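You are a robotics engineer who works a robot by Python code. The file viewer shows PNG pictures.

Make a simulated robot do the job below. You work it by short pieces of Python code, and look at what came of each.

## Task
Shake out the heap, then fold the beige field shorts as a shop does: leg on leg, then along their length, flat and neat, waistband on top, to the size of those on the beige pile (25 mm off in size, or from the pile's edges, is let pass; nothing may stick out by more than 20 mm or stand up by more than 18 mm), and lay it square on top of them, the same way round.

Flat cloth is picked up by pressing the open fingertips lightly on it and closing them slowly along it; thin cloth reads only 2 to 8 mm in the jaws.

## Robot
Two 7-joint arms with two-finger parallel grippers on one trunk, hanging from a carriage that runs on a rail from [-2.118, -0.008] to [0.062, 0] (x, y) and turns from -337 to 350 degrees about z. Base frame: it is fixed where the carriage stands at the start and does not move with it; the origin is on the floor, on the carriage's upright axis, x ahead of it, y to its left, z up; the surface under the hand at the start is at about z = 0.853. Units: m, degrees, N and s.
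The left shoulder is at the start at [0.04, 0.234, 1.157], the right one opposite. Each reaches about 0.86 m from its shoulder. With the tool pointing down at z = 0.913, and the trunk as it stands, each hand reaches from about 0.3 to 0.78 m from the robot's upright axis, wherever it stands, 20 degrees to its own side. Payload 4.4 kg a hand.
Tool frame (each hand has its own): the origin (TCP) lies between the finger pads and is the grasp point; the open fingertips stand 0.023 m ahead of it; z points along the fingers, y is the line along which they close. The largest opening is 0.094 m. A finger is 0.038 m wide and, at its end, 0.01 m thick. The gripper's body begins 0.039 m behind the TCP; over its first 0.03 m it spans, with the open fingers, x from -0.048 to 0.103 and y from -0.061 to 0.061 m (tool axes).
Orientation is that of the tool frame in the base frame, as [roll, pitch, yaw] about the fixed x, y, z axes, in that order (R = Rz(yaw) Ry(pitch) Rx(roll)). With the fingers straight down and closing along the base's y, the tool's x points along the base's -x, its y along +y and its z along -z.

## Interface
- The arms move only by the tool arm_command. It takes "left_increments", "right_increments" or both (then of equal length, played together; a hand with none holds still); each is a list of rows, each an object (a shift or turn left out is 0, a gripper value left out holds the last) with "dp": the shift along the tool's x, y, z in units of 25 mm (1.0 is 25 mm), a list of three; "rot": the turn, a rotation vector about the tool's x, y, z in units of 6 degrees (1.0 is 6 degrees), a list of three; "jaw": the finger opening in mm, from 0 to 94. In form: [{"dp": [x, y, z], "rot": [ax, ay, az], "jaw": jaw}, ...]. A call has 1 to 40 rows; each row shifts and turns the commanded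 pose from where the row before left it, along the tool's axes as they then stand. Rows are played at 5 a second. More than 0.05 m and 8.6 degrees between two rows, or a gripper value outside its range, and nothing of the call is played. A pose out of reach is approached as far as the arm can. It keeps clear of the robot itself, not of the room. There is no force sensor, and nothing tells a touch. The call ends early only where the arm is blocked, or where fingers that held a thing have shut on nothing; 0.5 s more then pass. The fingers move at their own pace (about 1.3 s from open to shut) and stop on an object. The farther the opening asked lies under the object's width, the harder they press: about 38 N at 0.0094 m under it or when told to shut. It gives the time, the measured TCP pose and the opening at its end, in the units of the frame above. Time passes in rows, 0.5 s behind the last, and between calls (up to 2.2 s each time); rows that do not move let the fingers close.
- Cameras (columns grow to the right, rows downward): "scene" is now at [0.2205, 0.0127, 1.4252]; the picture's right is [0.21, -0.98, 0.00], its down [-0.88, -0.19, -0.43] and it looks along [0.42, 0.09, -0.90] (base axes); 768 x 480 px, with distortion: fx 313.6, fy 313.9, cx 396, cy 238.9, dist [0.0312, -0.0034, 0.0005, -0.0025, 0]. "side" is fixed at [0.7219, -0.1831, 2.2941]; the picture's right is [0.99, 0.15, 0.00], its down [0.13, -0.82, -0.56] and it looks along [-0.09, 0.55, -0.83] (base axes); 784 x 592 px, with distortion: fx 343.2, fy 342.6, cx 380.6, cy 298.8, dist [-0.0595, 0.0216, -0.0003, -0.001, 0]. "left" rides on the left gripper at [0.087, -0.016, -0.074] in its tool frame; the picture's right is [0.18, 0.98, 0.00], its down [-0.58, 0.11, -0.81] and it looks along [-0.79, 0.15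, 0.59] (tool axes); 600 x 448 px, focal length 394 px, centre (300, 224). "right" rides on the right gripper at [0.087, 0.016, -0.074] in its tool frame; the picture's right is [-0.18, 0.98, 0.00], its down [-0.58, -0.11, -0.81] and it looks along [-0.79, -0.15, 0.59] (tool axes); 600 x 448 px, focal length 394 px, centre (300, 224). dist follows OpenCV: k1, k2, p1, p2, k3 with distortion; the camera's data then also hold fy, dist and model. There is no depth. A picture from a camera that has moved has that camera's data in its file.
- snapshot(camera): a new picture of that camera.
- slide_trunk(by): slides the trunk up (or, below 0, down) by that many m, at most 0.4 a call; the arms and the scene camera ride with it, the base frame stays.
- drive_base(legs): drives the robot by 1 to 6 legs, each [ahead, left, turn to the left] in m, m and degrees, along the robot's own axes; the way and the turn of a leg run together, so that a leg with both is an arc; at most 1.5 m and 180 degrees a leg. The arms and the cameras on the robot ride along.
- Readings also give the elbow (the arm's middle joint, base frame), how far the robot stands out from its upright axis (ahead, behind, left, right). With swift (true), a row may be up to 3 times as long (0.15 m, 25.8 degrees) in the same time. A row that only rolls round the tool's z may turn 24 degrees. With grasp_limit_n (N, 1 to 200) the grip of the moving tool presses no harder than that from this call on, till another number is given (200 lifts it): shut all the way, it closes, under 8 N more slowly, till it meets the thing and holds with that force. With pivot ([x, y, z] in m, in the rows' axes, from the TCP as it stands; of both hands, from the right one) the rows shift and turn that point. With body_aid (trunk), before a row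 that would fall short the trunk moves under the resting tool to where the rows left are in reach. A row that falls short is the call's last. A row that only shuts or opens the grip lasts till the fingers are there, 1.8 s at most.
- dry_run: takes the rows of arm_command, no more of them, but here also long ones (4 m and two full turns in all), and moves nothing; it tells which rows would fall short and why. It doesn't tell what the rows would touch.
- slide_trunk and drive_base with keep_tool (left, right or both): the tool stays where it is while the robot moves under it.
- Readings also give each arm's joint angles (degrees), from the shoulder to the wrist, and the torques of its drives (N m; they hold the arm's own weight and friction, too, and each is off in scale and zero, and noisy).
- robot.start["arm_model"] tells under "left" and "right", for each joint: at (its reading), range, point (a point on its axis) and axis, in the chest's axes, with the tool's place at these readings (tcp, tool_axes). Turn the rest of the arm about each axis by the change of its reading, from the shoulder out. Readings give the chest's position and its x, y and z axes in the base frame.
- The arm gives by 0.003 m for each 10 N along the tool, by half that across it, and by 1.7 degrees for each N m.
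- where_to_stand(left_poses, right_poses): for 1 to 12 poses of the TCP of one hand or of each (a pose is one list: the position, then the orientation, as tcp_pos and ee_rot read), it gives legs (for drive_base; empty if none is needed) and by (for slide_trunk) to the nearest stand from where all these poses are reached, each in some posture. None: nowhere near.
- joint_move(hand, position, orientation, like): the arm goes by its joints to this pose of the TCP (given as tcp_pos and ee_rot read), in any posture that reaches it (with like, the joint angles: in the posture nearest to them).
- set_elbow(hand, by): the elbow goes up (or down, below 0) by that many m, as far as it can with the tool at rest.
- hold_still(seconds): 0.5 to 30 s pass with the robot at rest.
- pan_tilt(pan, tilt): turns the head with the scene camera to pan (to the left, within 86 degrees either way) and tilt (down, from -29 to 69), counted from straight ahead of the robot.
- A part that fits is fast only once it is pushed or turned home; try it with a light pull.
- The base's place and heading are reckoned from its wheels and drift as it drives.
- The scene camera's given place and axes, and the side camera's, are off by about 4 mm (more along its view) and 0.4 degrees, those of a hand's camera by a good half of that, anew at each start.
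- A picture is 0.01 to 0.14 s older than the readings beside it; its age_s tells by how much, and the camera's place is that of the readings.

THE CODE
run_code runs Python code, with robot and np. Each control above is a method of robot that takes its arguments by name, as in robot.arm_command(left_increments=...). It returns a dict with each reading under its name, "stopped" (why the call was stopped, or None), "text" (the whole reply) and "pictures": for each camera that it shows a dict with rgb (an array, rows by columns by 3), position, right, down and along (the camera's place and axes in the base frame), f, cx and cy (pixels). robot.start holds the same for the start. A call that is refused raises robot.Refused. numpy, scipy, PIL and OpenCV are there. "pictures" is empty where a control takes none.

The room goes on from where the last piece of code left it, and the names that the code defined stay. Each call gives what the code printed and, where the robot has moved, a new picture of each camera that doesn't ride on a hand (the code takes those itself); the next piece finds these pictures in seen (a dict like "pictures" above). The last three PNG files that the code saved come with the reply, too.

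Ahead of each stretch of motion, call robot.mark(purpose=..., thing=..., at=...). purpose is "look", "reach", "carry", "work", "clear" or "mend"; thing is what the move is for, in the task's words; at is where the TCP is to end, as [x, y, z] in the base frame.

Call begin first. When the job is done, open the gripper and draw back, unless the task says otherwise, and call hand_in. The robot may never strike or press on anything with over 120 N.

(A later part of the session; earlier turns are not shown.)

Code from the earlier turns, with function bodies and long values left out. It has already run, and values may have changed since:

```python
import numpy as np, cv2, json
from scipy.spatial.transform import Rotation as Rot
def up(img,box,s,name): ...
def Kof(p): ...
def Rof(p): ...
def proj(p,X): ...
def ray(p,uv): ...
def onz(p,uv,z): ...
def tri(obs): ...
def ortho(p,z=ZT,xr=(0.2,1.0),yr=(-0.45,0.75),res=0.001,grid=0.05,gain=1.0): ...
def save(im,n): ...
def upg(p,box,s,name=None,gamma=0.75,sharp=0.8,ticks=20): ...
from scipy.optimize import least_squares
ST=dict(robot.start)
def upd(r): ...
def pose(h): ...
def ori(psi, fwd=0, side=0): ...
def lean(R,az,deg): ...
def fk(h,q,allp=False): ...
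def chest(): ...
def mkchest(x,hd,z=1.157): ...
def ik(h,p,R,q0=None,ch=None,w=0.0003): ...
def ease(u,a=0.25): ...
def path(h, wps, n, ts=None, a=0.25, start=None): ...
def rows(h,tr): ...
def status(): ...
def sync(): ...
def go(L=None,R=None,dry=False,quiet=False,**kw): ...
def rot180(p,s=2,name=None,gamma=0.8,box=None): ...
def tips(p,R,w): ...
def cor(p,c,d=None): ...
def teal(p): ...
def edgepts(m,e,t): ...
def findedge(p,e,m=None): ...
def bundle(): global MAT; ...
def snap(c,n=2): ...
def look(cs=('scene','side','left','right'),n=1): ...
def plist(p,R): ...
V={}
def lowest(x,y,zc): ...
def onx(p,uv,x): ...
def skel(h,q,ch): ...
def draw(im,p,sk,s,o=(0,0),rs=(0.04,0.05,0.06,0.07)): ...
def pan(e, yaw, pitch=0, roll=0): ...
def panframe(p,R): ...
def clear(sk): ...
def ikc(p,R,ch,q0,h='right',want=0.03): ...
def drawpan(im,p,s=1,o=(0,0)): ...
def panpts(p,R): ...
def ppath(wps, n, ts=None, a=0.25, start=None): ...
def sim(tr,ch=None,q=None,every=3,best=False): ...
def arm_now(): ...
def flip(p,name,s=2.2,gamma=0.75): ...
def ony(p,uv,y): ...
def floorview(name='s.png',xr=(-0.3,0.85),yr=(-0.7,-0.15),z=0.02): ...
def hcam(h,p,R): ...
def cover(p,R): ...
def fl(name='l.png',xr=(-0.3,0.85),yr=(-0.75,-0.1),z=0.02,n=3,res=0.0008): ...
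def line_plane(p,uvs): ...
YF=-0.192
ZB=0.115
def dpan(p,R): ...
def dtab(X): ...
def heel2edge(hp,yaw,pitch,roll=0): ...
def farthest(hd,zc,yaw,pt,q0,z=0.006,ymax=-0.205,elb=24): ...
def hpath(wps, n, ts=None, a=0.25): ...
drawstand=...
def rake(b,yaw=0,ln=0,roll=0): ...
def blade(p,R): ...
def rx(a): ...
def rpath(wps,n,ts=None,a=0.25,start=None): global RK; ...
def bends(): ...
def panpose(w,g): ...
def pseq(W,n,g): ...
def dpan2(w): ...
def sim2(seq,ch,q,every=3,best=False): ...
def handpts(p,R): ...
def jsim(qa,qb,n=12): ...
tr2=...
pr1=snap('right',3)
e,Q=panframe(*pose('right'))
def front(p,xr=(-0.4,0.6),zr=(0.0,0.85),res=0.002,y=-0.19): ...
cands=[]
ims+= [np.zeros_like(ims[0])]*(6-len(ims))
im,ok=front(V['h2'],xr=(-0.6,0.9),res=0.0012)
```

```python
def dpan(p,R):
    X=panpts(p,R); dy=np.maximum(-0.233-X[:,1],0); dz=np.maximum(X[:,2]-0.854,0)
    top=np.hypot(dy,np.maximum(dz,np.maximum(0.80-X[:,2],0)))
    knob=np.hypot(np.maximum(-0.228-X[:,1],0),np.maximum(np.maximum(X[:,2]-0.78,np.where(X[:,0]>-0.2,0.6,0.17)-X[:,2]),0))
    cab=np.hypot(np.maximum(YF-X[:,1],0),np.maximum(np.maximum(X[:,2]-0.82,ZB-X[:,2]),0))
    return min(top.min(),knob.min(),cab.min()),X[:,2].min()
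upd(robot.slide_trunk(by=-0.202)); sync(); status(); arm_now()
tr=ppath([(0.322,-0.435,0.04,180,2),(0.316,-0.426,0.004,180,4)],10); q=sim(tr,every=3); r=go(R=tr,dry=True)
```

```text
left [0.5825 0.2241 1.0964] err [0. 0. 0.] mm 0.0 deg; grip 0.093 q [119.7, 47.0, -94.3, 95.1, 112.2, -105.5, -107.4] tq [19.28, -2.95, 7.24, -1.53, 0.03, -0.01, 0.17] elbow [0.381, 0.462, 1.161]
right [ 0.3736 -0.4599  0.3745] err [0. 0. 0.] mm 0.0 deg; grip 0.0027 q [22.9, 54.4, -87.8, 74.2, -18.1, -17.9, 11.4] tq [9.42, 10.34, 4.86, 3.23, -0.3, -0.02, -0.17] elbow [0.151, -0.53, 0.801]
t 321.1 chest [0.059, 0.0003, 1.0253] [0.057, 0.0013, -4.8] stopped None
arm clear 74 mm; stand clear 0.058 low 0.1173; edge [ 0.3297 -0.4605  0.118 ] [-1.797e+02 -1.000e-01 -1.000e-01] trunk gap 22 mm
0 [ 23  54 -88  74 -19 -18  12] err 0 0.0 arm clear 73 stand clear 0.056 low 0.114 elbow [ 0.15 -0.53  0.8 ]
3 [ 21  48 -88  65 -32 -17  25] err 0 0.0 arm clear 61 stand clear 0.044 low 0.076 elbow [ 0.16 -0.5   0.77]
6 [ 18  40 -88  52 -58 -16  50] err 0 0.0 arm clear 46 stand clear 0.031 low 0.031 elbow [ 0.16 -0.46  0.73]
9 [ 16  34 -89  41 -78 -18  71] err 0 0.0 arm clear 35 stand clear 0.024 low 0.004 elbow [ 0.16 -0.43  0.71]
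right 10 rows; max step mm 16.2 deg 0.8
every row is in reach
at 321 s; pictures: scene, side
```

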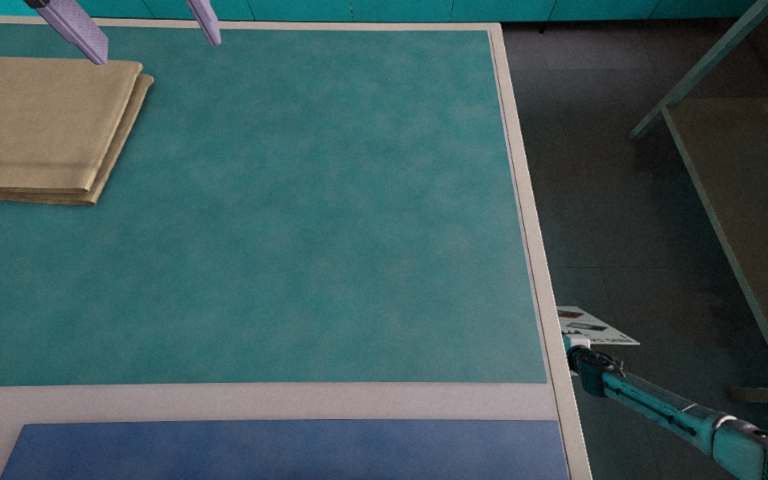

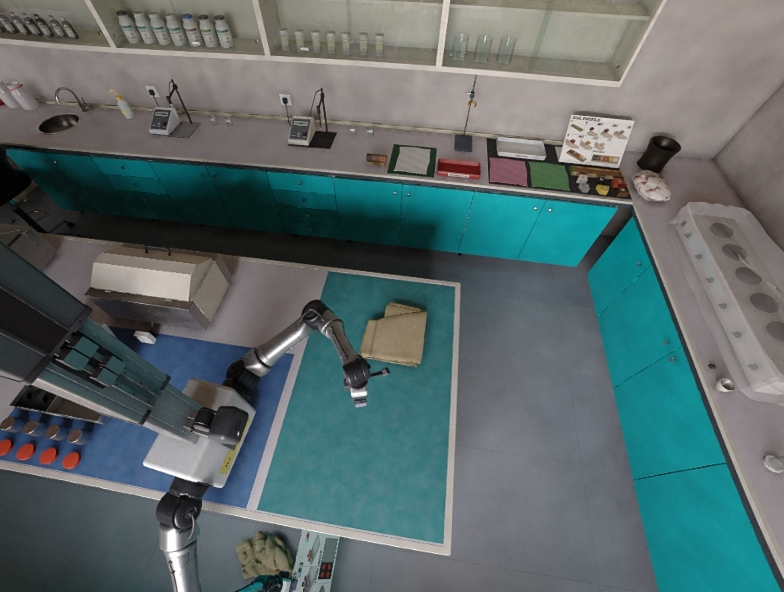

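```python
tr=ppath([(0.325,-0.436,0.04,180,2),(0.319,-0.426,0.005,180,3),(0.318,-0.425,-0.002,180,3)],12,ts=[5,9,12])
go(R=tr); arm_now()
pr1=snap('right',3); e,Q=panframe(*pose('right')); save(drawstand(pr1,e,Q,(250,0,600,260),3),'a.png'); ps=floorview()
```

```text
left [0.5835 0.224  1.0957] err [ 1.  -0.1 -0.7] mm 0.0 deg; grip 0.093 q [119.6, 47.1, -94.4, 95.2, 112.1, -105.4, -107.3] tq [20.37, -3.17, 7.42, -2.18, 0.1, -0.21, 0.19] elbow [0.381, 0.462, 1.161]
right [ 0.3518 -0.4246  0.2579] err [ 3.8 -0.5  1.4] mm 0.4 deg; grip 0.0029 q [1.3, 22.6, -25.2, 37.0, -69.3, 6.6, 8.5] tq [0.79, 6.1, 1.8, -4.0, -0.35, -0.37, -0.11] elbow [0.105, -0.371, 0.675]
t 323.8 chest [0.06, 0.0001, 1.0255] [0.0569, 0.0013, -4.8] stopped None
arm clear 15 mm; stand clear 0.023 low -0.0004; edge [ 3.200e-01 -4.254e-01 -4.000e-04] [179.8   2.6   0. ] trunk gap 23 mm
at 324 s; pictures: scene, side, a.png, s.png
```

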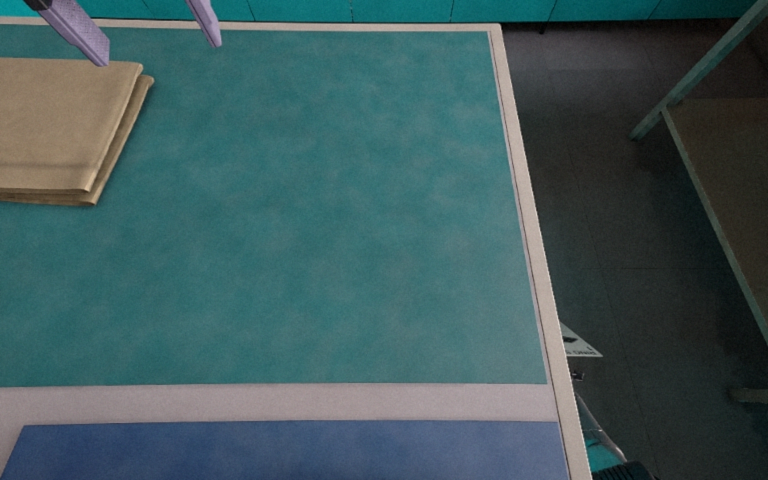

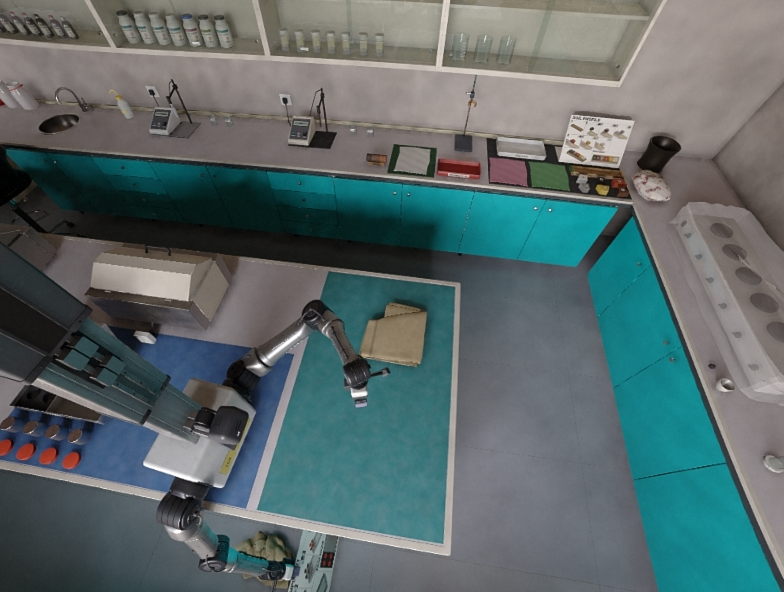

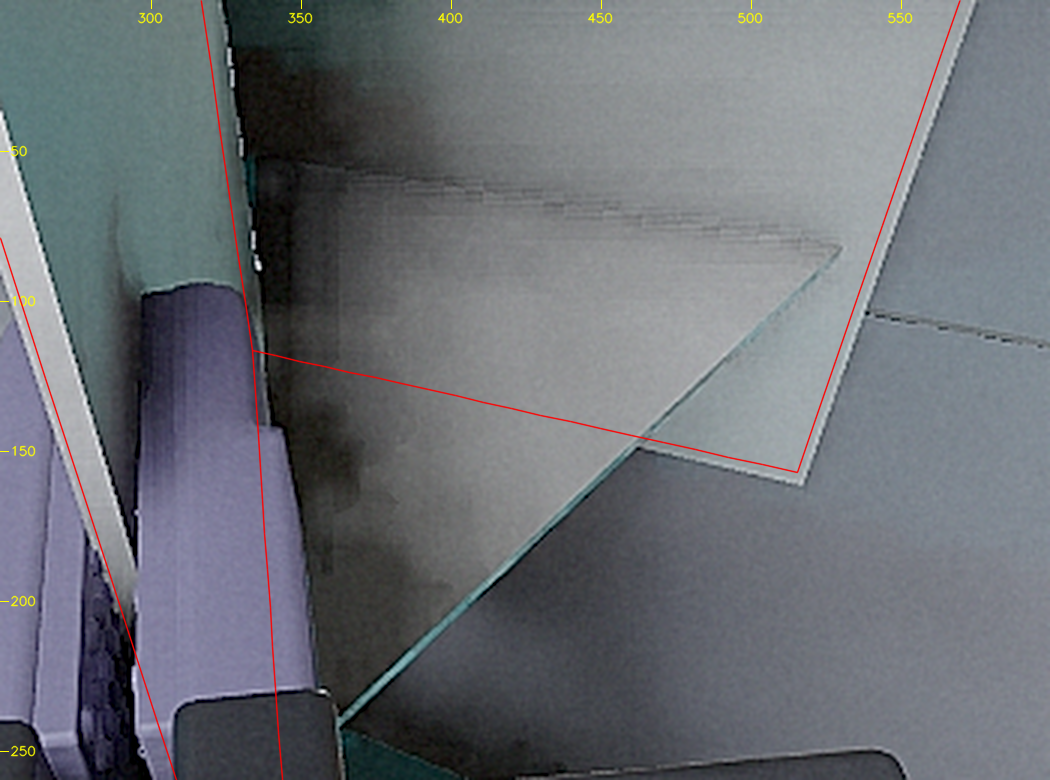

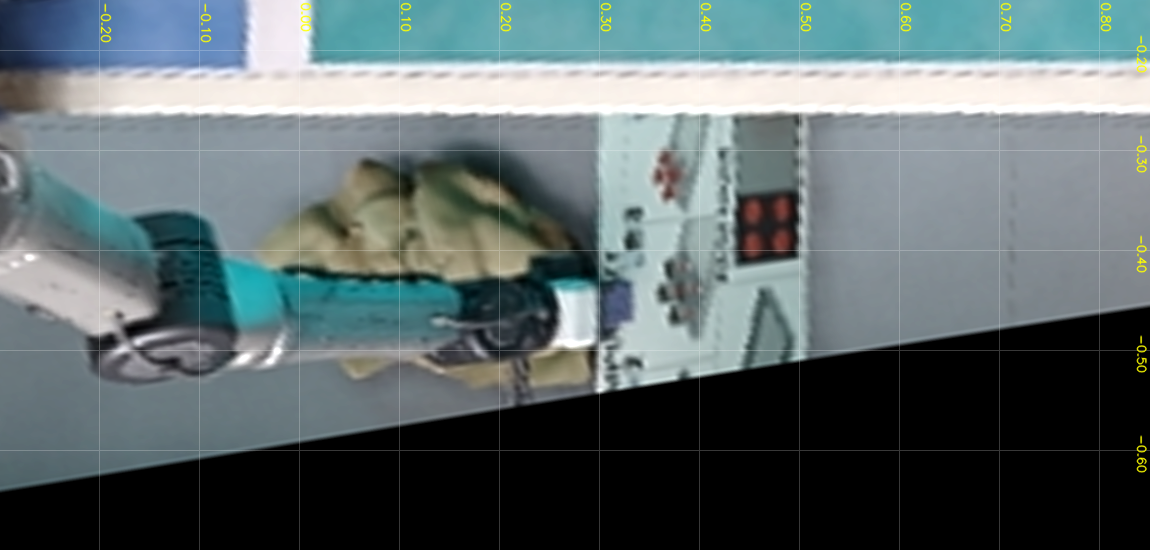

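```python
go(R=ppath([(0.317,-0.426,0.006,180,3)],2,a=0)); arm_now()
upd(robot.set_elbow(hand='right',by=0.035)); status(); arm_now()
```

```text
left [0.5824 0.224  1.0958] err [-0.1 -0.1 -0.6] mm 0.0 deg; grip 0.093 q [119.6, 47.0, -94.4, 95.1, 112.1, -105.5, -107.4] tq [19.17, -2.75, 7.65, -1.69, 0.07, -0.14, 0.13] elbow [0.381, 0.462, 1.161]
right [ 0.3472 -0.4242  0.2642] err [ 0.2  0.9 -0.3] mm 0.3 deg; grip 0.0027 q [0.8, 26.2, -33.6, 41.4, -68.1, 2.5, 15.9] tq [7.69, 7.29, 3.56, 5.63, 0.03, -0.04, -0.18] elbow [0.097, -0.388, 0.682]
t 325.3 chest [0.0586, 0.0003, 1.0253] [0.0569, 0.0013, -4.8] stopped None
arm clear 22 mm; stand clear 0.023 low 0.0054; edge [ 0.3168 -0.4254  0.0057] [1.797e+02 2.900e+00 1.000e-01] trunk gap 22 mm
left [0.5825 0.2241 1.0958] err [ 0.   0.  -0.6] mm 0.0 deg; grip 0.093 q [119.6, 47.0, -94.4, 95.1, 112.1, -105.5, -107.4] tq [19.85, -3.06, 7.9, -1.62, 0.02, -0.11, 0.1] elbow [0.381, 0.462, 1.161]
right [ 0.3476 -0.4247  0.2642] err [ 0.6  0.4 -0.3] mm 0.3 deg; grip 0.0027 q [0.4, 25.5, -31.4, 41.2, -68.6, 3.3, 14.4] tq [7.43, 6.58, 3.7, 5.26, 0.0, -0.04, -0.15] elbow [0.096, -0.385, 0.681]
t 325.9 chest [0.0587, 0.0004, 1.0253] [0.0569, 0.0013, -4.8] stopped None
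arm clear 21 mm; stand clear 0.024 low 0.0053; edge [ 0.3181 -0.4259  0.0056] [1.797e+02 3.100e+00 1.000e-01] trunk gap 22 mm
at 326 s; pictures: scene, side
```

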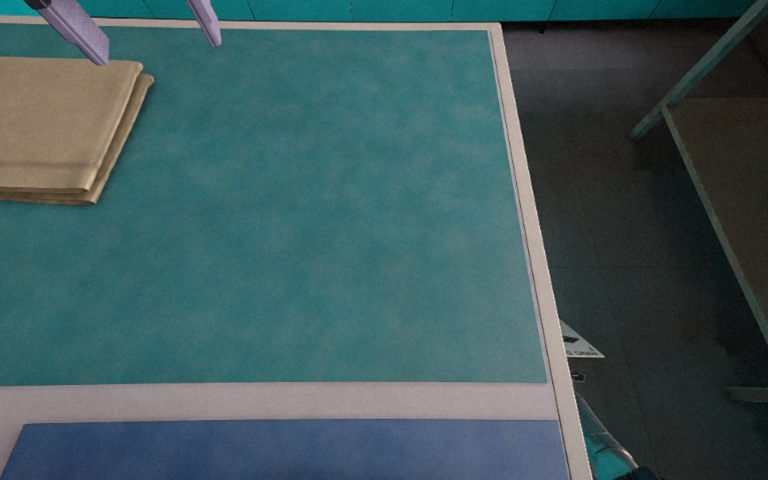

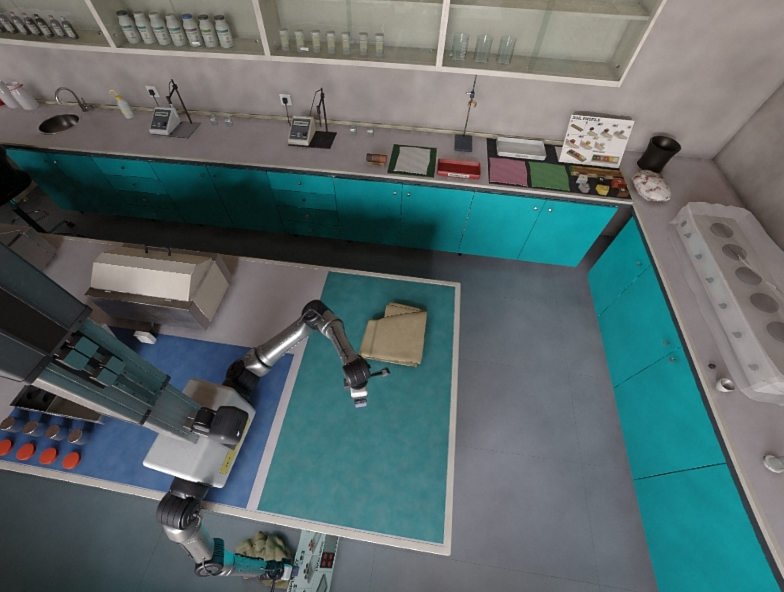

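```python
tr=ppath([(0.20,-0.425,0.0,180,3)],8); r=go(R=tr,dry=True); print({k:v for k,v in r.items() if k not in('pictures',)})
ch=chest(); qn=np.array(ST['right_joint angles'])
def jsim2(qa,qb,n=9):
    for s in np.linspace(0,1,n):
        q=qa+(qb-qa)*s; T,Rt=fk('right',q); p=ch[1]@T+ch[0]; R=Rot.from_matrix(ch[1]@Rt); e,Q=panframe(p,R)
        print('%.2f'%s,np.round(e,3),np.round(Q.as_euler('ZYX',degrees=True),1),'clr %.0f'%(clear(skel('right',q,ch))*1000),'stand %.3f low %.3f'%dpan(p,R))
p,R=pan((0.317,-0.435,0.02),180,3)
qb,e1,e2=ik('right',p,R,[22,34,-105,41,-72,-22,81],ch); print(np.round(qb)); jsim2(qn,qb)
# clearance over the swivel, along the stroke
for x in (0.316,0.25,0.15,0.05,-0.05):
    p,R=pan((x,-0.425,0),180,3); out=[]
    q=qn.copy()
    for q3 in (0,-15,-30,-45,-60,-80,-100):
        def f(v):
            qq=np.insert(v,2,q3); T,Rt=fk('right',qq); return np.r_[ch[1]@T+ch[0]-p,0.2*cv2.Rodrigues(R.as_matrix().T@ch[1]@Rt)[0].ravel()]
        s=least_squares(f,[0,30,45,-100,-20,60]); qq=np.insert(s.x,2,q3); out.append('%d: %.0f (%d,%d,%d)'%(q3,clear(skel('right',qq,ch))*1000,*qq[4:]))
    print(x,' | '.join(out))
```

```text
right 8 rows; max step mm 19.5 deg 0.0
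every row is in reach
{'stopped': None, 'text': 'every row is in reach', 'every row is in reach': ''}
[  23.   37. -103.   47.  -63.  -21.   68.]
0.00 [ 0.318 -0.425  0.006] [1.797e+02 3.100e+00 1.000e-01] clr 21 stand 0.023 low 0.005
0.12 [ 0.334 -0.41   0.008] [-179.8    3.3   -0.3] clr 23 stand 0.009 low 0.007
0.25 [ 0.344 -0.4    0.01 ] [-179.4    3.5   -0.6] clr 25 stand 0.000 low 0.008
0.38 [ 0.348 -0.393  0.012] [-179.1    3.6   -0.7] clr 28 stand 0.000 low 0.009
0.50 [ 0.349 -0.391  0.013] [-179.     3.6   -0.7] clr 30 stand 0.000 low 0.010
0.62 [ 0.346 -0.394  0.014] [-179.     3.5   -0.7] clr 33 stand 0.000 low 0.011
0.75 [ 0.339 -0.403  0.015] [-179.1    3.4   -0.5] clr 36 stand 0.000 low 0.013
0.88 [ 0.329 -0.416  0.017] [-179.5    3.2   -0.3] clr 40 stand 0.014 low 0.016
1.00 [ 0.317 -0.435  0.02 ] [180.   3.  -0.] clr 43 stand 0.033 low 0.020
0.316 0: -1 (-97,15,12) | -15: 9 (-82,9,12) | -30: 18 (-52,4,-3) | -45: 24 (-150,-3,107) | -60: 28 (-106,-7,76) | -80: 31 (-86,-13,72) | -100: 34 (-73,-19,76)
0.25 0: 1 (-90,14,8) | -15: 14 (-70,7,3) | -30: 24 (-183,-3,128) | -45: 29 (-112,-7,70) | -60: 33 (-93,-12,63) | -80: 37 (-79,-19,65) | -100: 39 (-68,-26,70)
0.15 0: 4 (-62,14,-17) | -15: 19 (-200,-9,135) | -30: 29 (-145,-9,92) | -45: 34 (-114,-14,73) | -60: 38 (-97,-20,67) | -80: 41 (-82,-28,67) | -100: 42 (-71,-35,70)
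0.05 0: 6 (-32,20,-46) | -15: 21 (-178,-18,112) | -30: 32 (-147,-20,93) | -45: 36 (-123,-24,82) | -60: 38 (-107,-29,76) | -80: 40 (-90,-36,74) | -100: 40 (-76,-43,76)
-0.05 0: 6 (-17,33,-62) | -15: 15 (-175,-32,108) | -30: 23 (-154,-33,99) | -45: 29 (-135,-36,93) | -60: 32 (-118,-40,88) | -80: 33 (-100,-45,85) | -100: 31 (-83,-51,85)
at 326 s; pictures: scene, side
```

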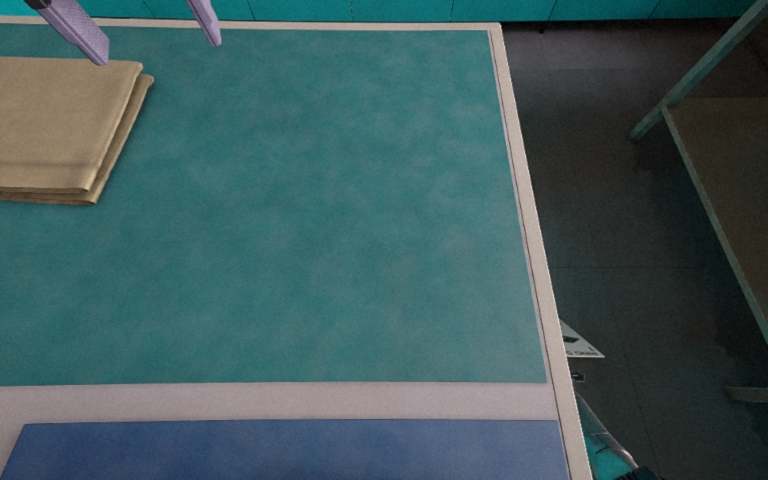

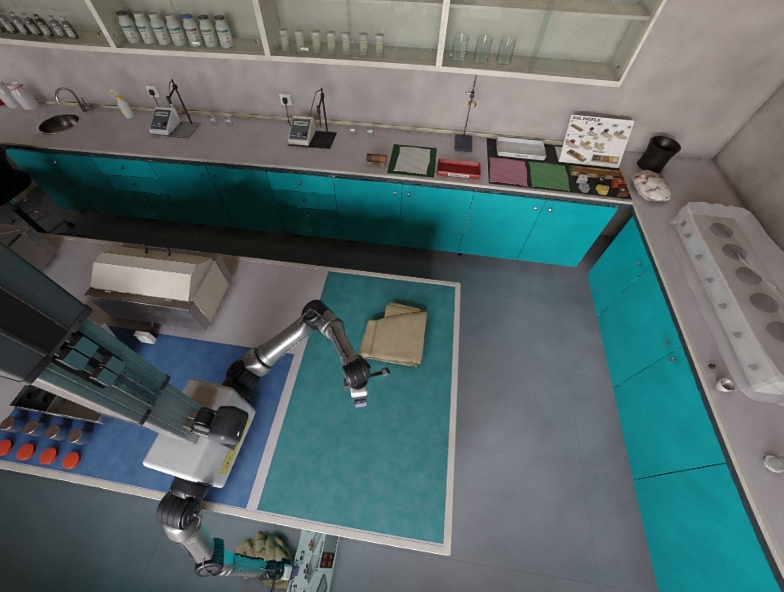

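```python
tr=ppath([(0.318,-0.43,0.045,180,3),(0.32,-0.43,0.04,180,11)],9,ts=[5,9]); r=go(R=tr,dry=True)
if 'every row' in r['text']: go(R=tr); arm_now()
```

```text
right 9 rows; max step mm 13.4 deg 3.1
every row is in reach
left [0.5825 0.224  1.0956] err [ 0.  -0.1 -0.8] mm 0.0 deg; grip 0.093 q [119.6, 47.0, -94.4, 95.1, 112.1, -105.4, -107.4] tq [19.65, -3.94, 7.84, -2.01, 0.08, -0.14, 0.07] elbow [0.381, 0.462, 1.161]
right [ 0.3147 -0.4282  0.2999] err [ 1.   0.9 -0.3] mm 0.4 deg; grip 0.0027 q [-4.2, 37.3, -48.8, 56.6, -93.1, -13.4, 56.6] tq [6.08, 8.83, 4.09, 4.88, -0.18, -0.54, -0.23] elbow [0.06, -0.444, 0.712]
t 328.3 chest [0.0587, 0.0004, 1.0253] [0.0569, 0.0013, -4.8] stopped None
arm clear 39 mm; stand clear 0.027 low 0.0390; edge [ 0.3206 -0.4282  0.0397] [179.6  10.9  -0.2] trunk gap 22 mm
at 328 s; pictures: scene, side
```

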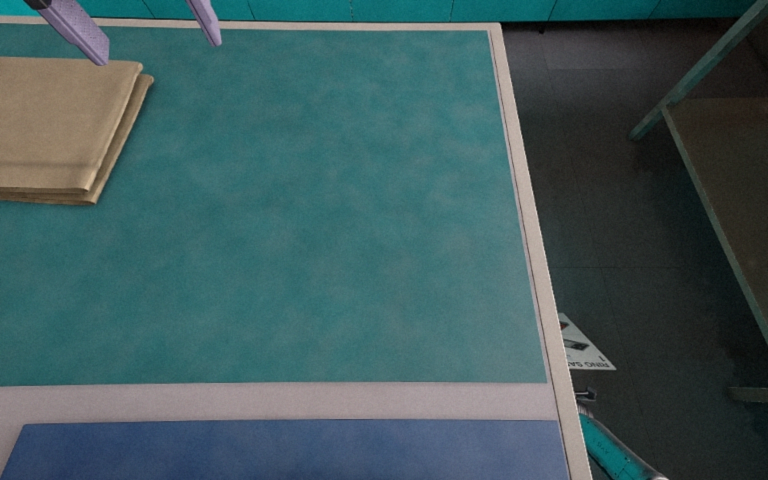

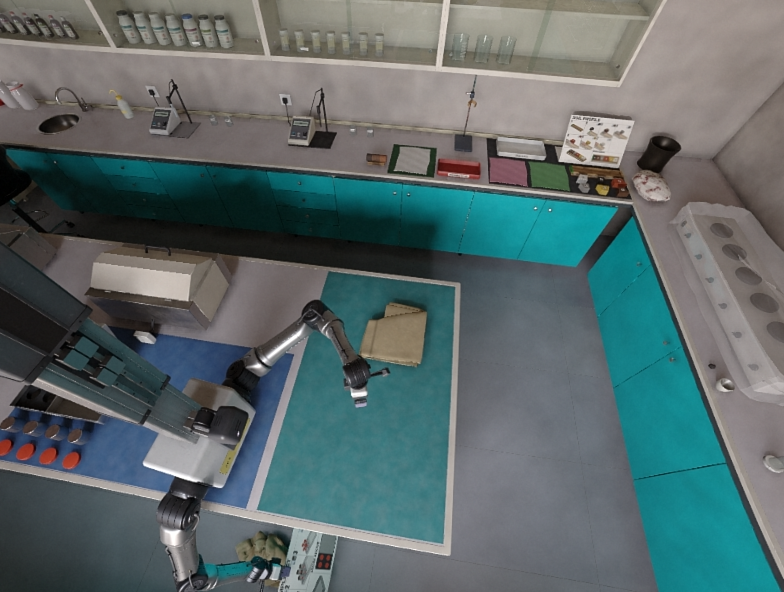

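```python
upd(robot.set_elbow(hand='right',by=0.015)); status(); arm_now()
tr=ppath([(0.318,-0.426,0.006,180,11),(0.317,-0.425,-0.0005,180,11)],8,ts=[5,8]); go(R=tr); arm_now()
```

```text
left [0.5828 0.2238 1.0958] err [ 0.3 -0.3 -0.6] mm 0.0 deg; grip 0.093 q [119.7, 47.0, -94.4, 95.1, 112.1, -105.5, -107.4] tq [20.22, -3.5, 7.08, -1.95, 0.16, -0.09, 0.12] elbow [0.381, 0.462, 1.161]
right [ 0.3155 -0.4287  0.3004] err [1.8 0.4 0.2] mm 0.4 deg; grip 0.0027 q [3.7, 41.1, -68.5, 56.8, -80.2, -21.7, 57.9] tq [6.57, 9.13, 3.86, 3.18, -0.45, -0.43, -0.17] elbow [0.091, -0.463, 0.725]
t 329.3 chest [0.059, 0.0002, 1.025] [0.0569, 0.0013, -4.8] stopped None
arm clear 45 mm; stand clear 0.028 low 0.0395; edge [ 0.3218 -0.4287  0.0402] [179.6  11.   -0.2] trunk gap 22 mm
left [0.5825 0.2237 1.0957] err [ 0.  -0.4 -0.7] mm 0.0 deg; grip 0.093 q [119.7, 47.0, -94.4, 95.1, 112.1, -105.5, -107.4] tq [19.82, -2.8, 7.23, -1.98, 0.05, -0.05, 0.1] elbow [0.381, 0.462, 1.161]
right [ 0.3119 -0.4235  0.2606] err [1.2 0.6 0.9] mm 0.3 deg; grip 0.0027 q [8.0, 32.5, -76.5, 38.8, -96.4, -25.1, 79.7] tq [6.28, 7.17, 3.04, 1.49, -0.21, -0.54, -0.23] elbow [0.118, -0.416, 0.697]
t 331.1 chest [0.0587, 0.0001, 1.0251] [0.0569, 0.0013, -4.8] stopped None
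arm clear 30 mm; stand clear 0.022 low 0.0004; edge [ 3.182e-01 -4.244e-01  4.000e-04] [179.7  11.    0. ] trunk gap 22 mm
at 331 s; pictures: scene, side
```

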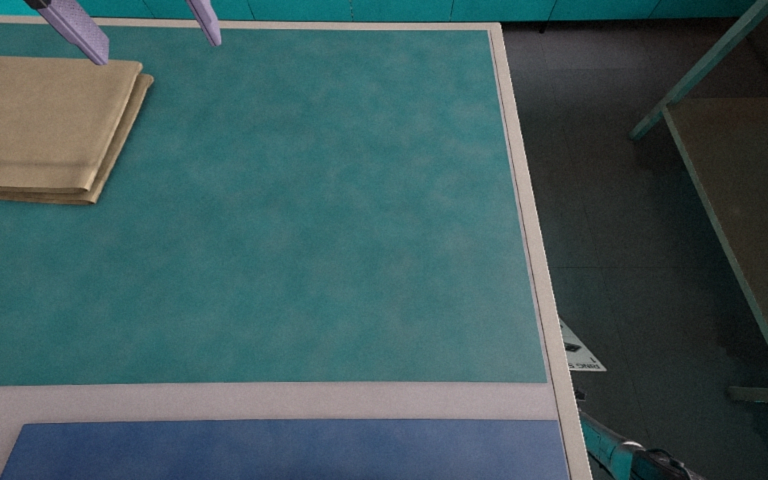

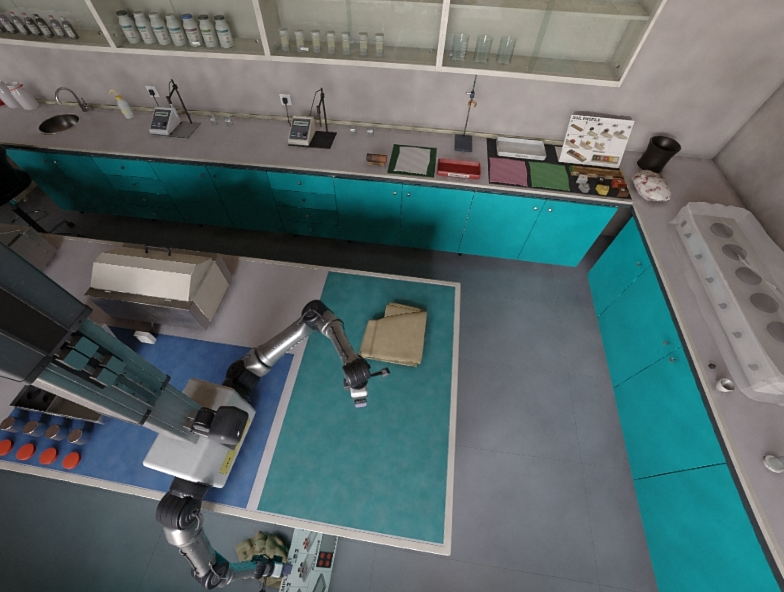

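```python
def pview():
    p=snap('right',3); e,Q=panframe(*pose('right')); q=dict(p); save(drawstand(p,e,Q,(250,0,600,260),3),'a.png'); return p,floorview(xr=(-0.35,0.6))
tr=ppath([(0.30,-0.425,-0.0012,180,9.5),(0.19,-0.425,-0.0012,180,5)],9,ts=[1,7],a=0.2); r=go(R=tr,dry=True)
if 'every row' in r['text']: go(R=tr); arm_now(); pview();
```

```text
right 9 rows; max step mm 15.9 deg 1.1
every row is in reach
left [0.5835 0.2236 1.096 ] err [ 1.  -0.5 -0.4] mm 0.1 deg; grip 0.093 q [119.6, 47.0, -94.4, 95.1, 112.1, -105.5, -107.4] tq [20.04, -3.38, 7.66, -1.88, 0.13, -0.17, 0.17] elbow [0.381, 0.462, 1.161]
right [ 0.2142 -0.423   0.2601] err [3.3 1.1 1.9] mm 1.2 deg; grip 0.0027 q [-2.3, 38.0, -72.6, 49.4, -89.3, -26.3, 69.1] tq [1.25, 8.01, 1.32, 1.83, -0.29, 0.31, -0.11] elbow [0.059, -0.443, 0.711]
t 333.3 chest [0.0598, -0.0001, 1.025] [0.057, 0.0013, -4.8] stopped None
arm clear 38 mm; stand clear 0.022 low 0.0003; edge [ 1.983e-01 -4.238e-01  3.000e-04] [179.6   6.1   0. ] trunk gap 22 mm
at 333 s; pictures: scene, side, a.png, s.png
```

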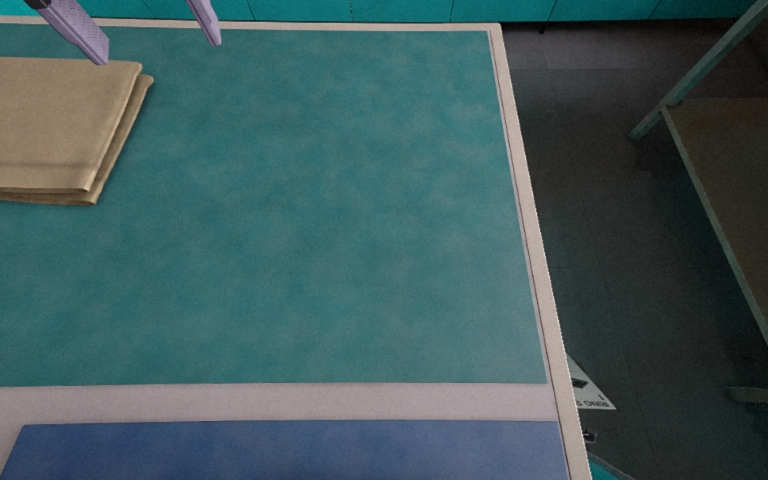

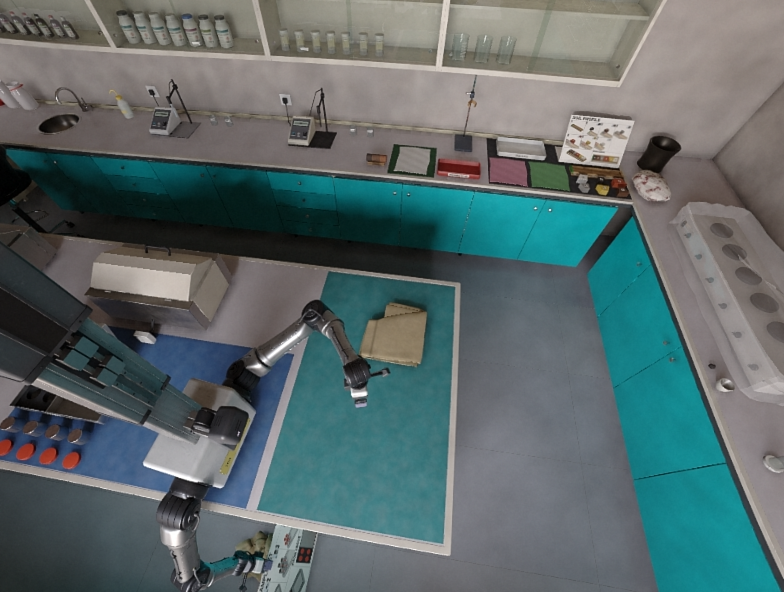

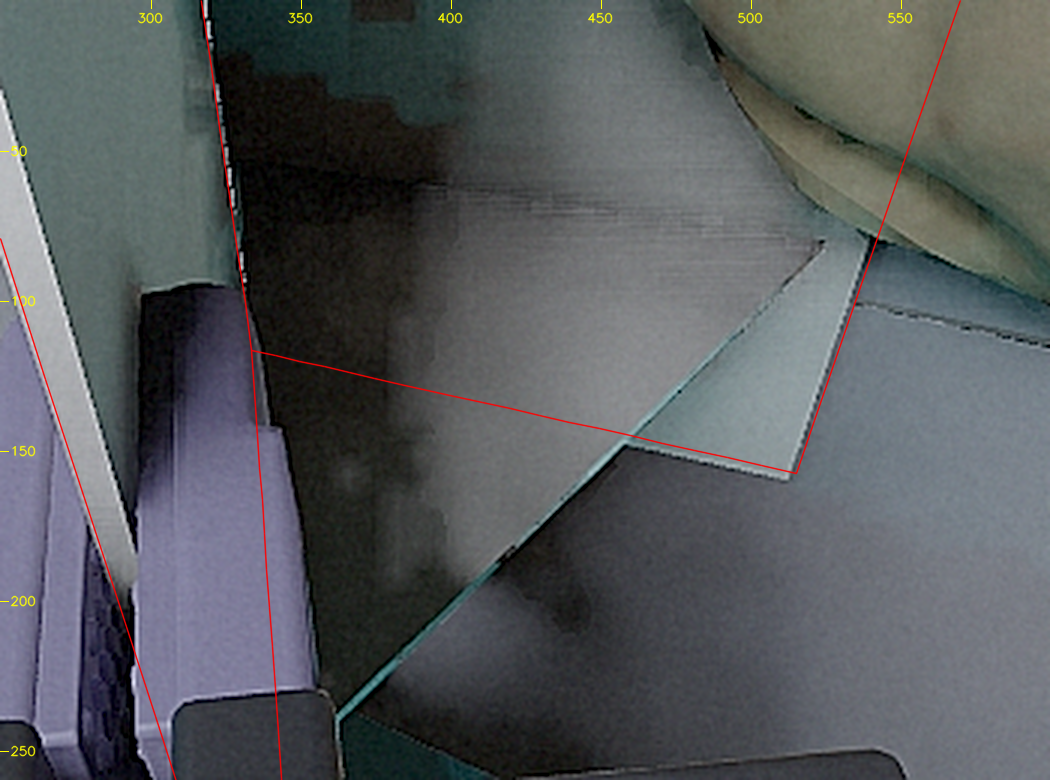

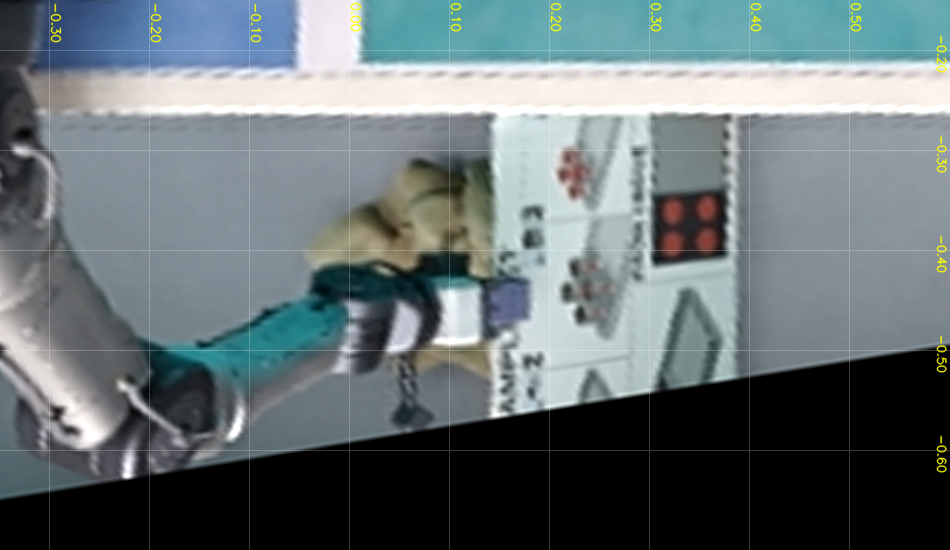

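```python
tr=ppath([(0.07,-0.425,-0.001,180,3)],7,a=0.2); r=go(R=tr,dry=True)
if 'every row' in r['text']: go(R=tr); arm_now(); pview();
```

```text
right 7 rows; max step mm 19.8 deg 0.4
every row is in reach
left [0.5841 0.2236 1.0962] err [ 1.6 -0.5 -0.2] mm 0.1 deg; grip 0.093 q [119.6, 47.0, -94.4, 95.1, 112.1, -105.5, -107.4] tq [19.93, -3.1, 7.46, -2.15, 0.09, -0.12, 0.13] elbow [0.381, 0.462, 1.161]
right [ 0.1054 -0.4229  0.2598] err [5.4 1.2 2.3] mm 1.8 deg; grip 0.0027 q [-10.8, 38.8, -75.1, 49.0, -93.1, -35.0, 74.1] tq [-2.95, 8.07, 0.3, 0.19, 0.14, 0.7, -0.26] elbow [0.012, -0.443, 0.718]
t 335.1 chest [0.0605, -0.0001, 1.025] [0.057, 0.0013, -4.8] stopped None
arm clear 40 mm; stand clear 0.022 low 0.0005; edge [ 0.0836 -0.4237  0.0005] [179.8   4.8   0. ] trunk gap 22 mm
at 335 s; pictures: scene, side, a.png, s.png
```

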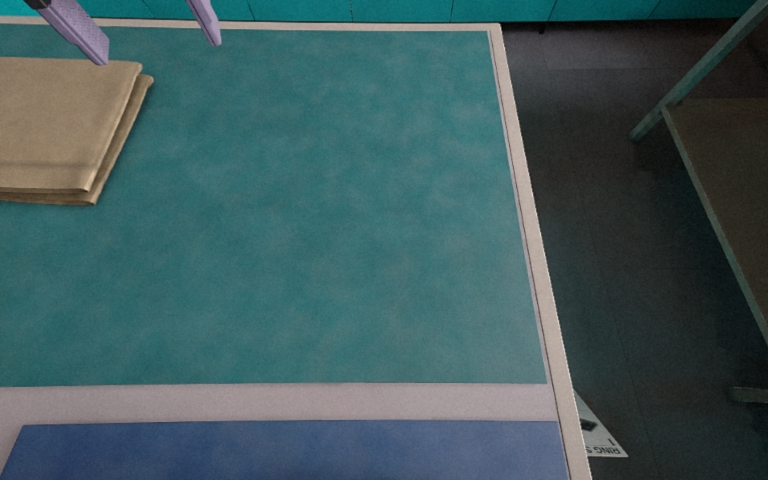

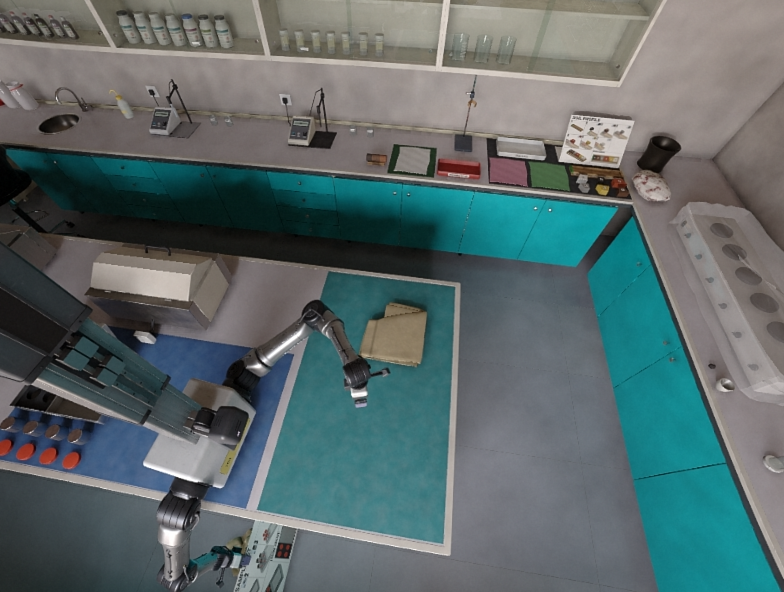

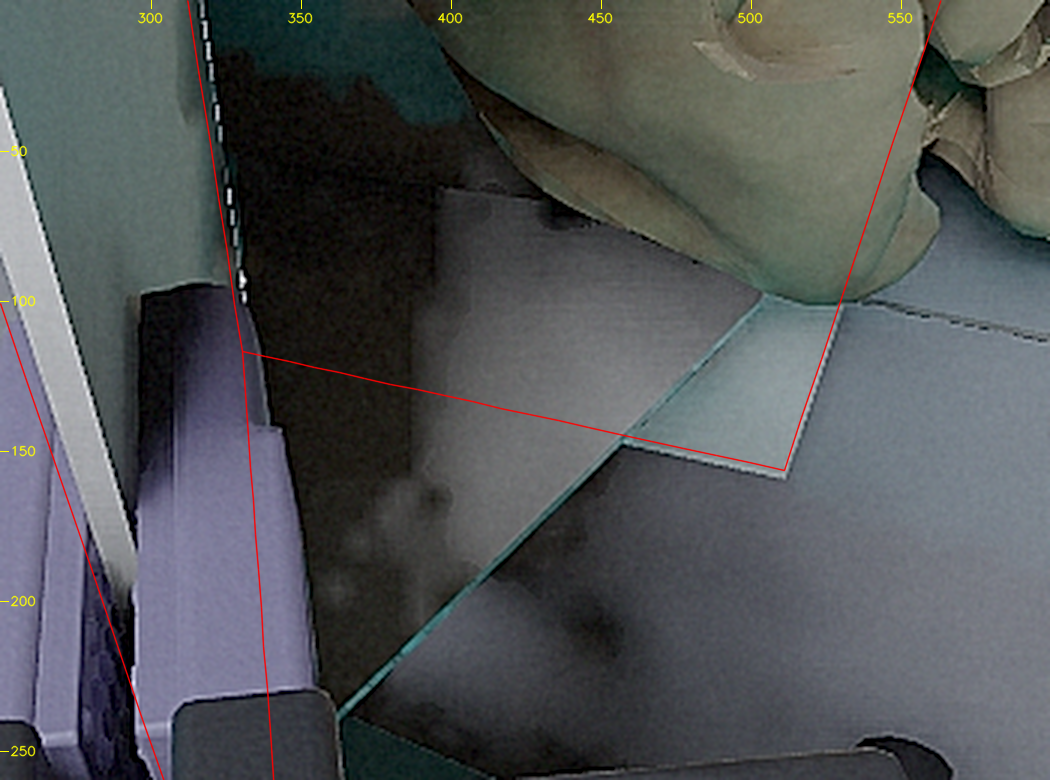

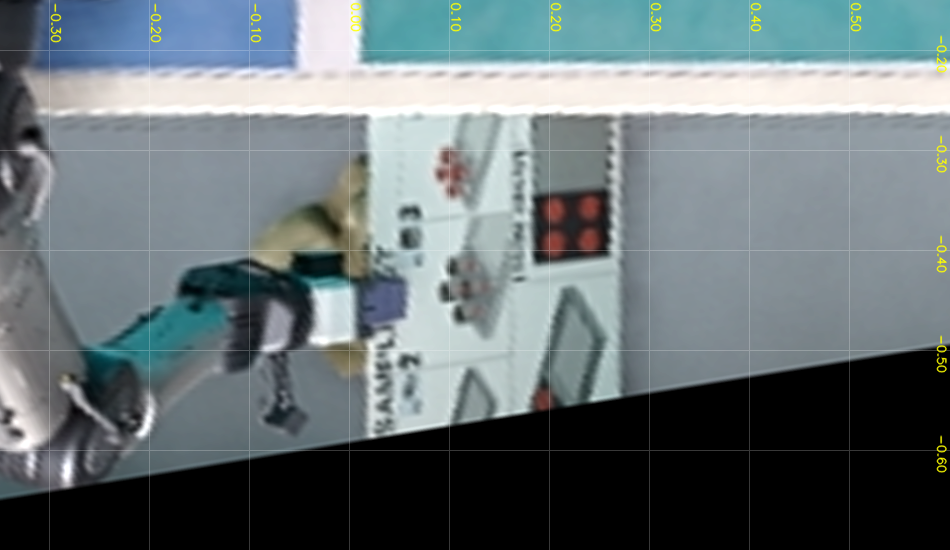

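```python
PANYAW=180
def hw(x,y,z,pitch,yaw=180,roll=0): return (*heel2edge((x,y,z),yaw,pitch,roll),yaw,pitch,roll)
Wt=[(0.03,-0.425,-0.0005,180,2),hw(0.20,-0.425,0.003,-5),hw(0.175,-0.426,0.004,-15),hw(0.16,-0.428,0.005,-27)]
tr=ppath(Wt,14,ts=[3,6,9,13],a=0.2); q=sim(tr,every=2); r=go(R=tr,dry=True)
if 'every row' in r['text']: go(R=tr); arm_now(); pview();
```

```text
0 [-11  39 -76  49 -93 -34  74] err 0 0.0 arm clear 40 stand clear 0.023 low -0.001 elbow [ 0.01 -0.44  0.72]
2 [-12  39 -77  48 -93 -36  75] err 0 0.0 arm clear 40 stand clear 0.023 low -0.001 elbow [ 0.   -0.44  0.72]
4 [-13  40 -78  51 -90 -34  72] err 0 0.0 arm clear 43 stand clear 0.023 low 0.004 elbow [ 0.   -0.45  0.73]
6 [-12  45 -77  61 -73 -27  56] err 0 0.0 arm clear 52 stand clear 0.023 low 0.003 elbow [ 0.01 -0.48  0.75]
8 [-10  50 -74  70 -43 -21  26] err 0 0.0 arm clear 60 stand clear 0.024 low 0.004 elbow [ 0.02 -0.5   0.76]
10 [ -7  52 -73  74  -6 -20 -10] err 0 0.0 arm clear 64 stand clear 0.025 low 0.004 elbow [ 0.04 -0.51  0.77]
12 [ -3  52 -73  75  14 -23 -28] err 0 0.0 arm clear 64 stand clear 0.026 low 0.005 elbow [ 0.05 -0.51  0.77]
13 [ -3  52 -73  75  17 -24 -30] err 0 0.0 arm clear 64 stand clear 0.026 low 0.005 elbow [ 0.05 -0.51  0.77]
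right 14 rows; max step mm 15.4 deg 4.0
every row is in reach
left [0.5825 0.224  1.0957] err [ 0.  -0.1 -0.7] mm 0.0 deg; grip 0.093 q [119.7, 47.0, -94.4, 95.1, 112.1, -105.5, -107.4] tq [19.9, -3.44, 7.51, -1.77, 0.11, -0.18, 0.14] elbow [0.381, 0.462, 1.161]
right [ 0.1406 -0.4266  0.3017] err [-0.9  0.5 -0.7] mm 0.2 deg; grip 0.0027 q [14.4, 52.1, -102.7, 74.8, 1.9, -21.9, 1.4] tq [4.69, 10.38, 2.81, 3.61, -0.42, 0.18, -0.15] elbow [0.113, -0.517, 0.777]
t 339.5 chest [0.0587, 0.0004, 1.025] [0.0569, 0.0013, -4.8] stopped None
arm clear 66 mm; stand clear 0.025 low 0.0039; edge [-0.0146 -0.4275  0.0928] [ 1.798e+02 -2.700e+01  1.000e-01] trunk gap 22 mm
at 340 s; pictures: scene, side, a.png, s.png
```

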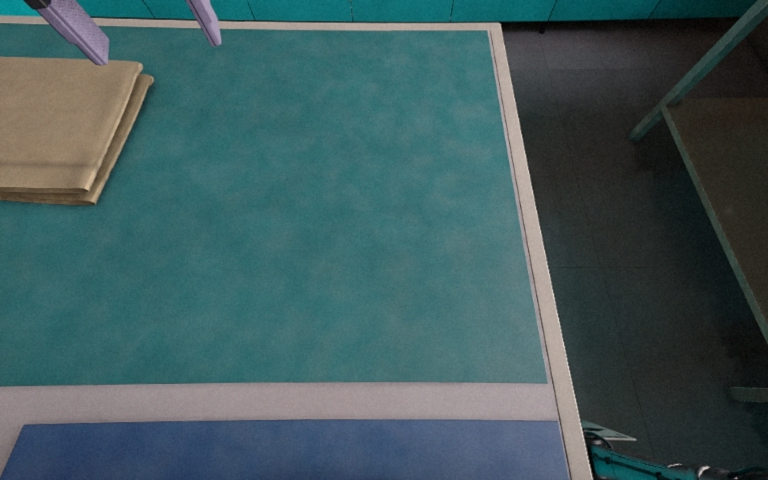

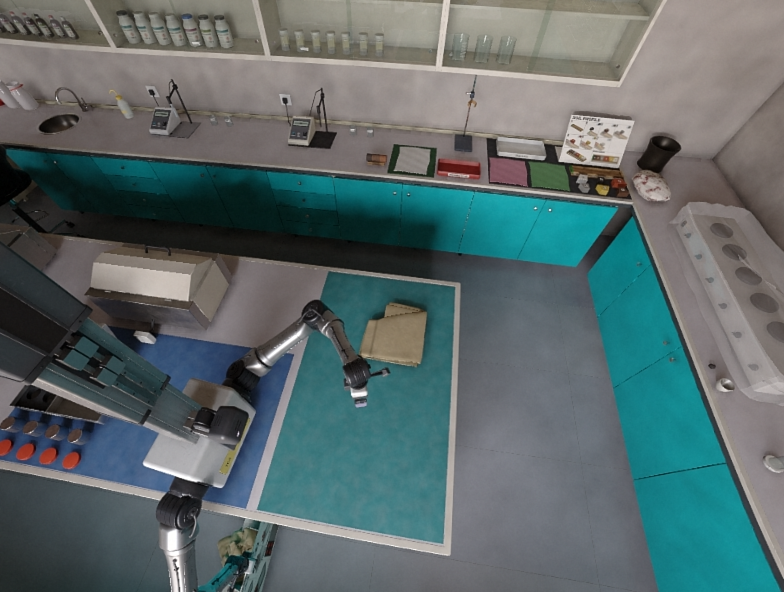

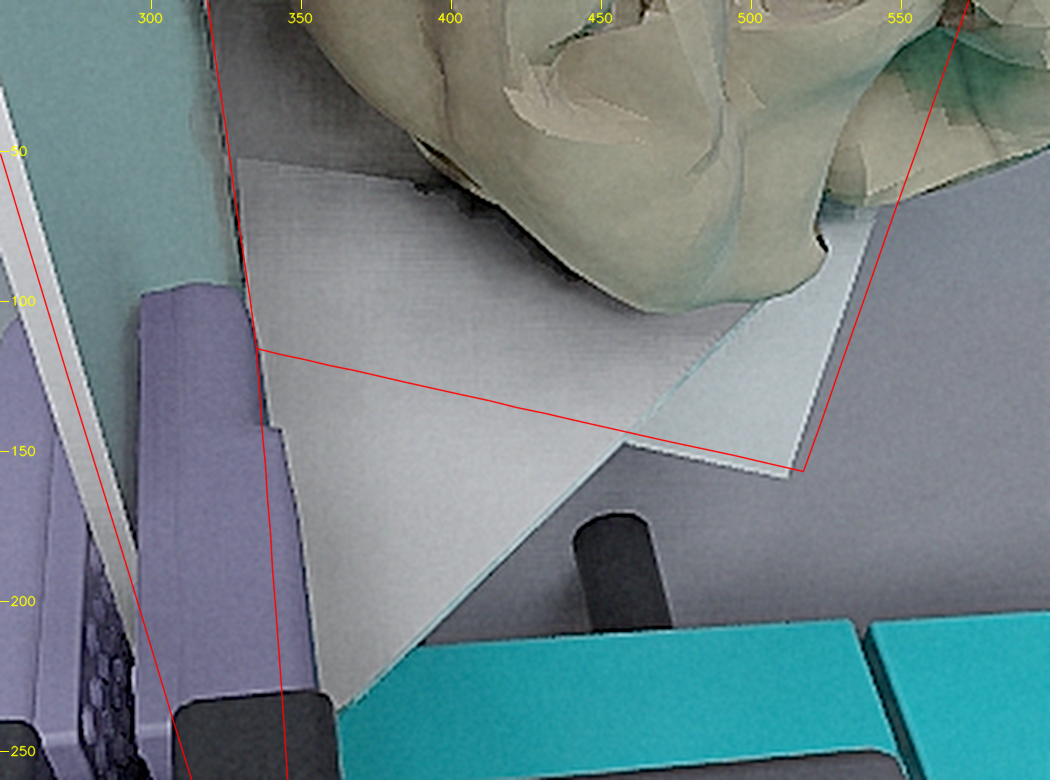

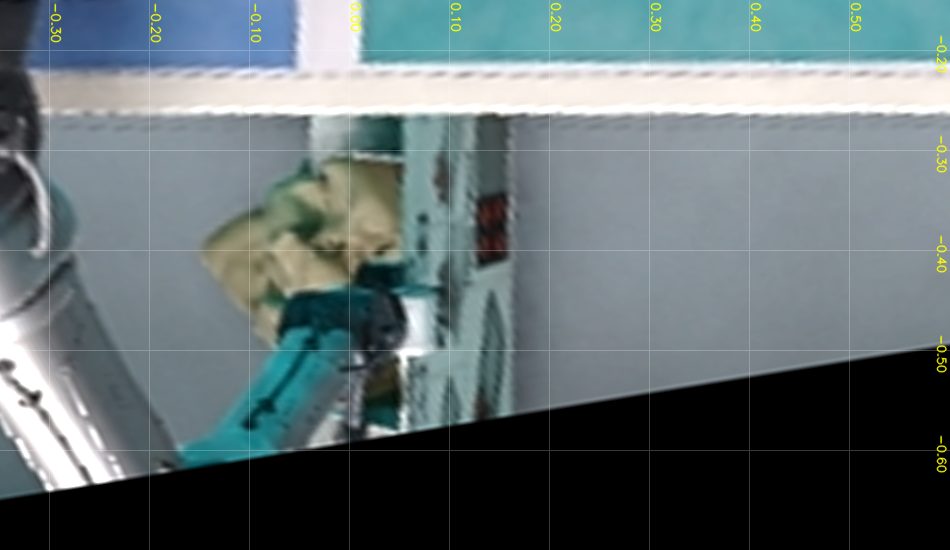

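```python
Wt=[hw(0.15,-0.432,0.015,-42),hw(0.155,-0.445,0.06,-50),hw(0.16,-0.455,0.11,-50)]
tr=ppath(Wt,14,ts=[5,9,13],a=0.25); q=sim(tr,every=3); r=go(R=tr,dry=True)
if 'every row' in r['text']: go(R=tr); arm_now(); pview();
```

```text
0 [  15   52 -103   75    5  -22   -2] err 0 0.0 arm clear 66 stand clear 0.026 low 0.004 elbow [ 0.11 -0.52  0.78]
3 [  19   50 -100   71   42  -26  -38] err 0 0.0 arm clear 64 stand clear 0.027 low 0.004 elbow [ 0.14 -0.51  0.77]
6 [ 23  48 -95  67  66 -39 -62] err 0 0.0 arm clear 62 stand clear 0.034 low 0.028 elbow [ 0.16 -0.5   0.77]
9 [ 26  52 -91  72  69 -49 -65] err 0 0.0 arm clear 71 stand clear 0.046 low 0.077 elbow [ 0.17 -0.52  0.8 ]
12 [ 28  57 -91  79  68 -51 -63] err 0 0.0 arm clear 79 stand clear 0.053 low 0.108 elbow [ 0.16 -0.54  0.82]
13 [ 28  57 -91  80  68 -52 -63] err 0 0.0 arm clear 80 stand clear 0.053 low 0.110 elbow [ 0.16 -0.54  0.82]
right 14 rows; max step mm 19.7 deg 3.7
every row is in reach
left [0.5827 0.2242 1.0957] err [ 0.2  0.1 -0.7] mm 0.0 deg; grip 0.093 q [119.6, 47.0, -94.4, 95.2, 112.1, -105.4, -107.4] tq [19.83, -3.7, 7.86, -1.84, 0.12, -0.07, 0.06] elbow [0.381, 0.462, 1.161]
right [ 0.2592 -0.4538  0.3909] err [ 0.1  0.3 -0.1] mm 0.4 deg; grip 0.0028 q [46.8, 53.7, -121.3, 80.0, 77.6, -39.2, -57.1] tq [10.86, 7.66, 3.65, 2.77, 0.35, -0.57, -0.18] elbow [0.221, -0.536, 0.847]
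t 343.0 chest [0.0589, 0.0005, 1.0257] [0.0569, 0.0013, -4.8] stopped None
arm clear 85 mm; stand clear 0.053 low 0.1087; edge [ 0.0356 -0.4547  0.2577] [179.8 -49.6   0.2] trunk gap 23 mm
at 344 s; pictures: scene, side, a.png, s.png
```

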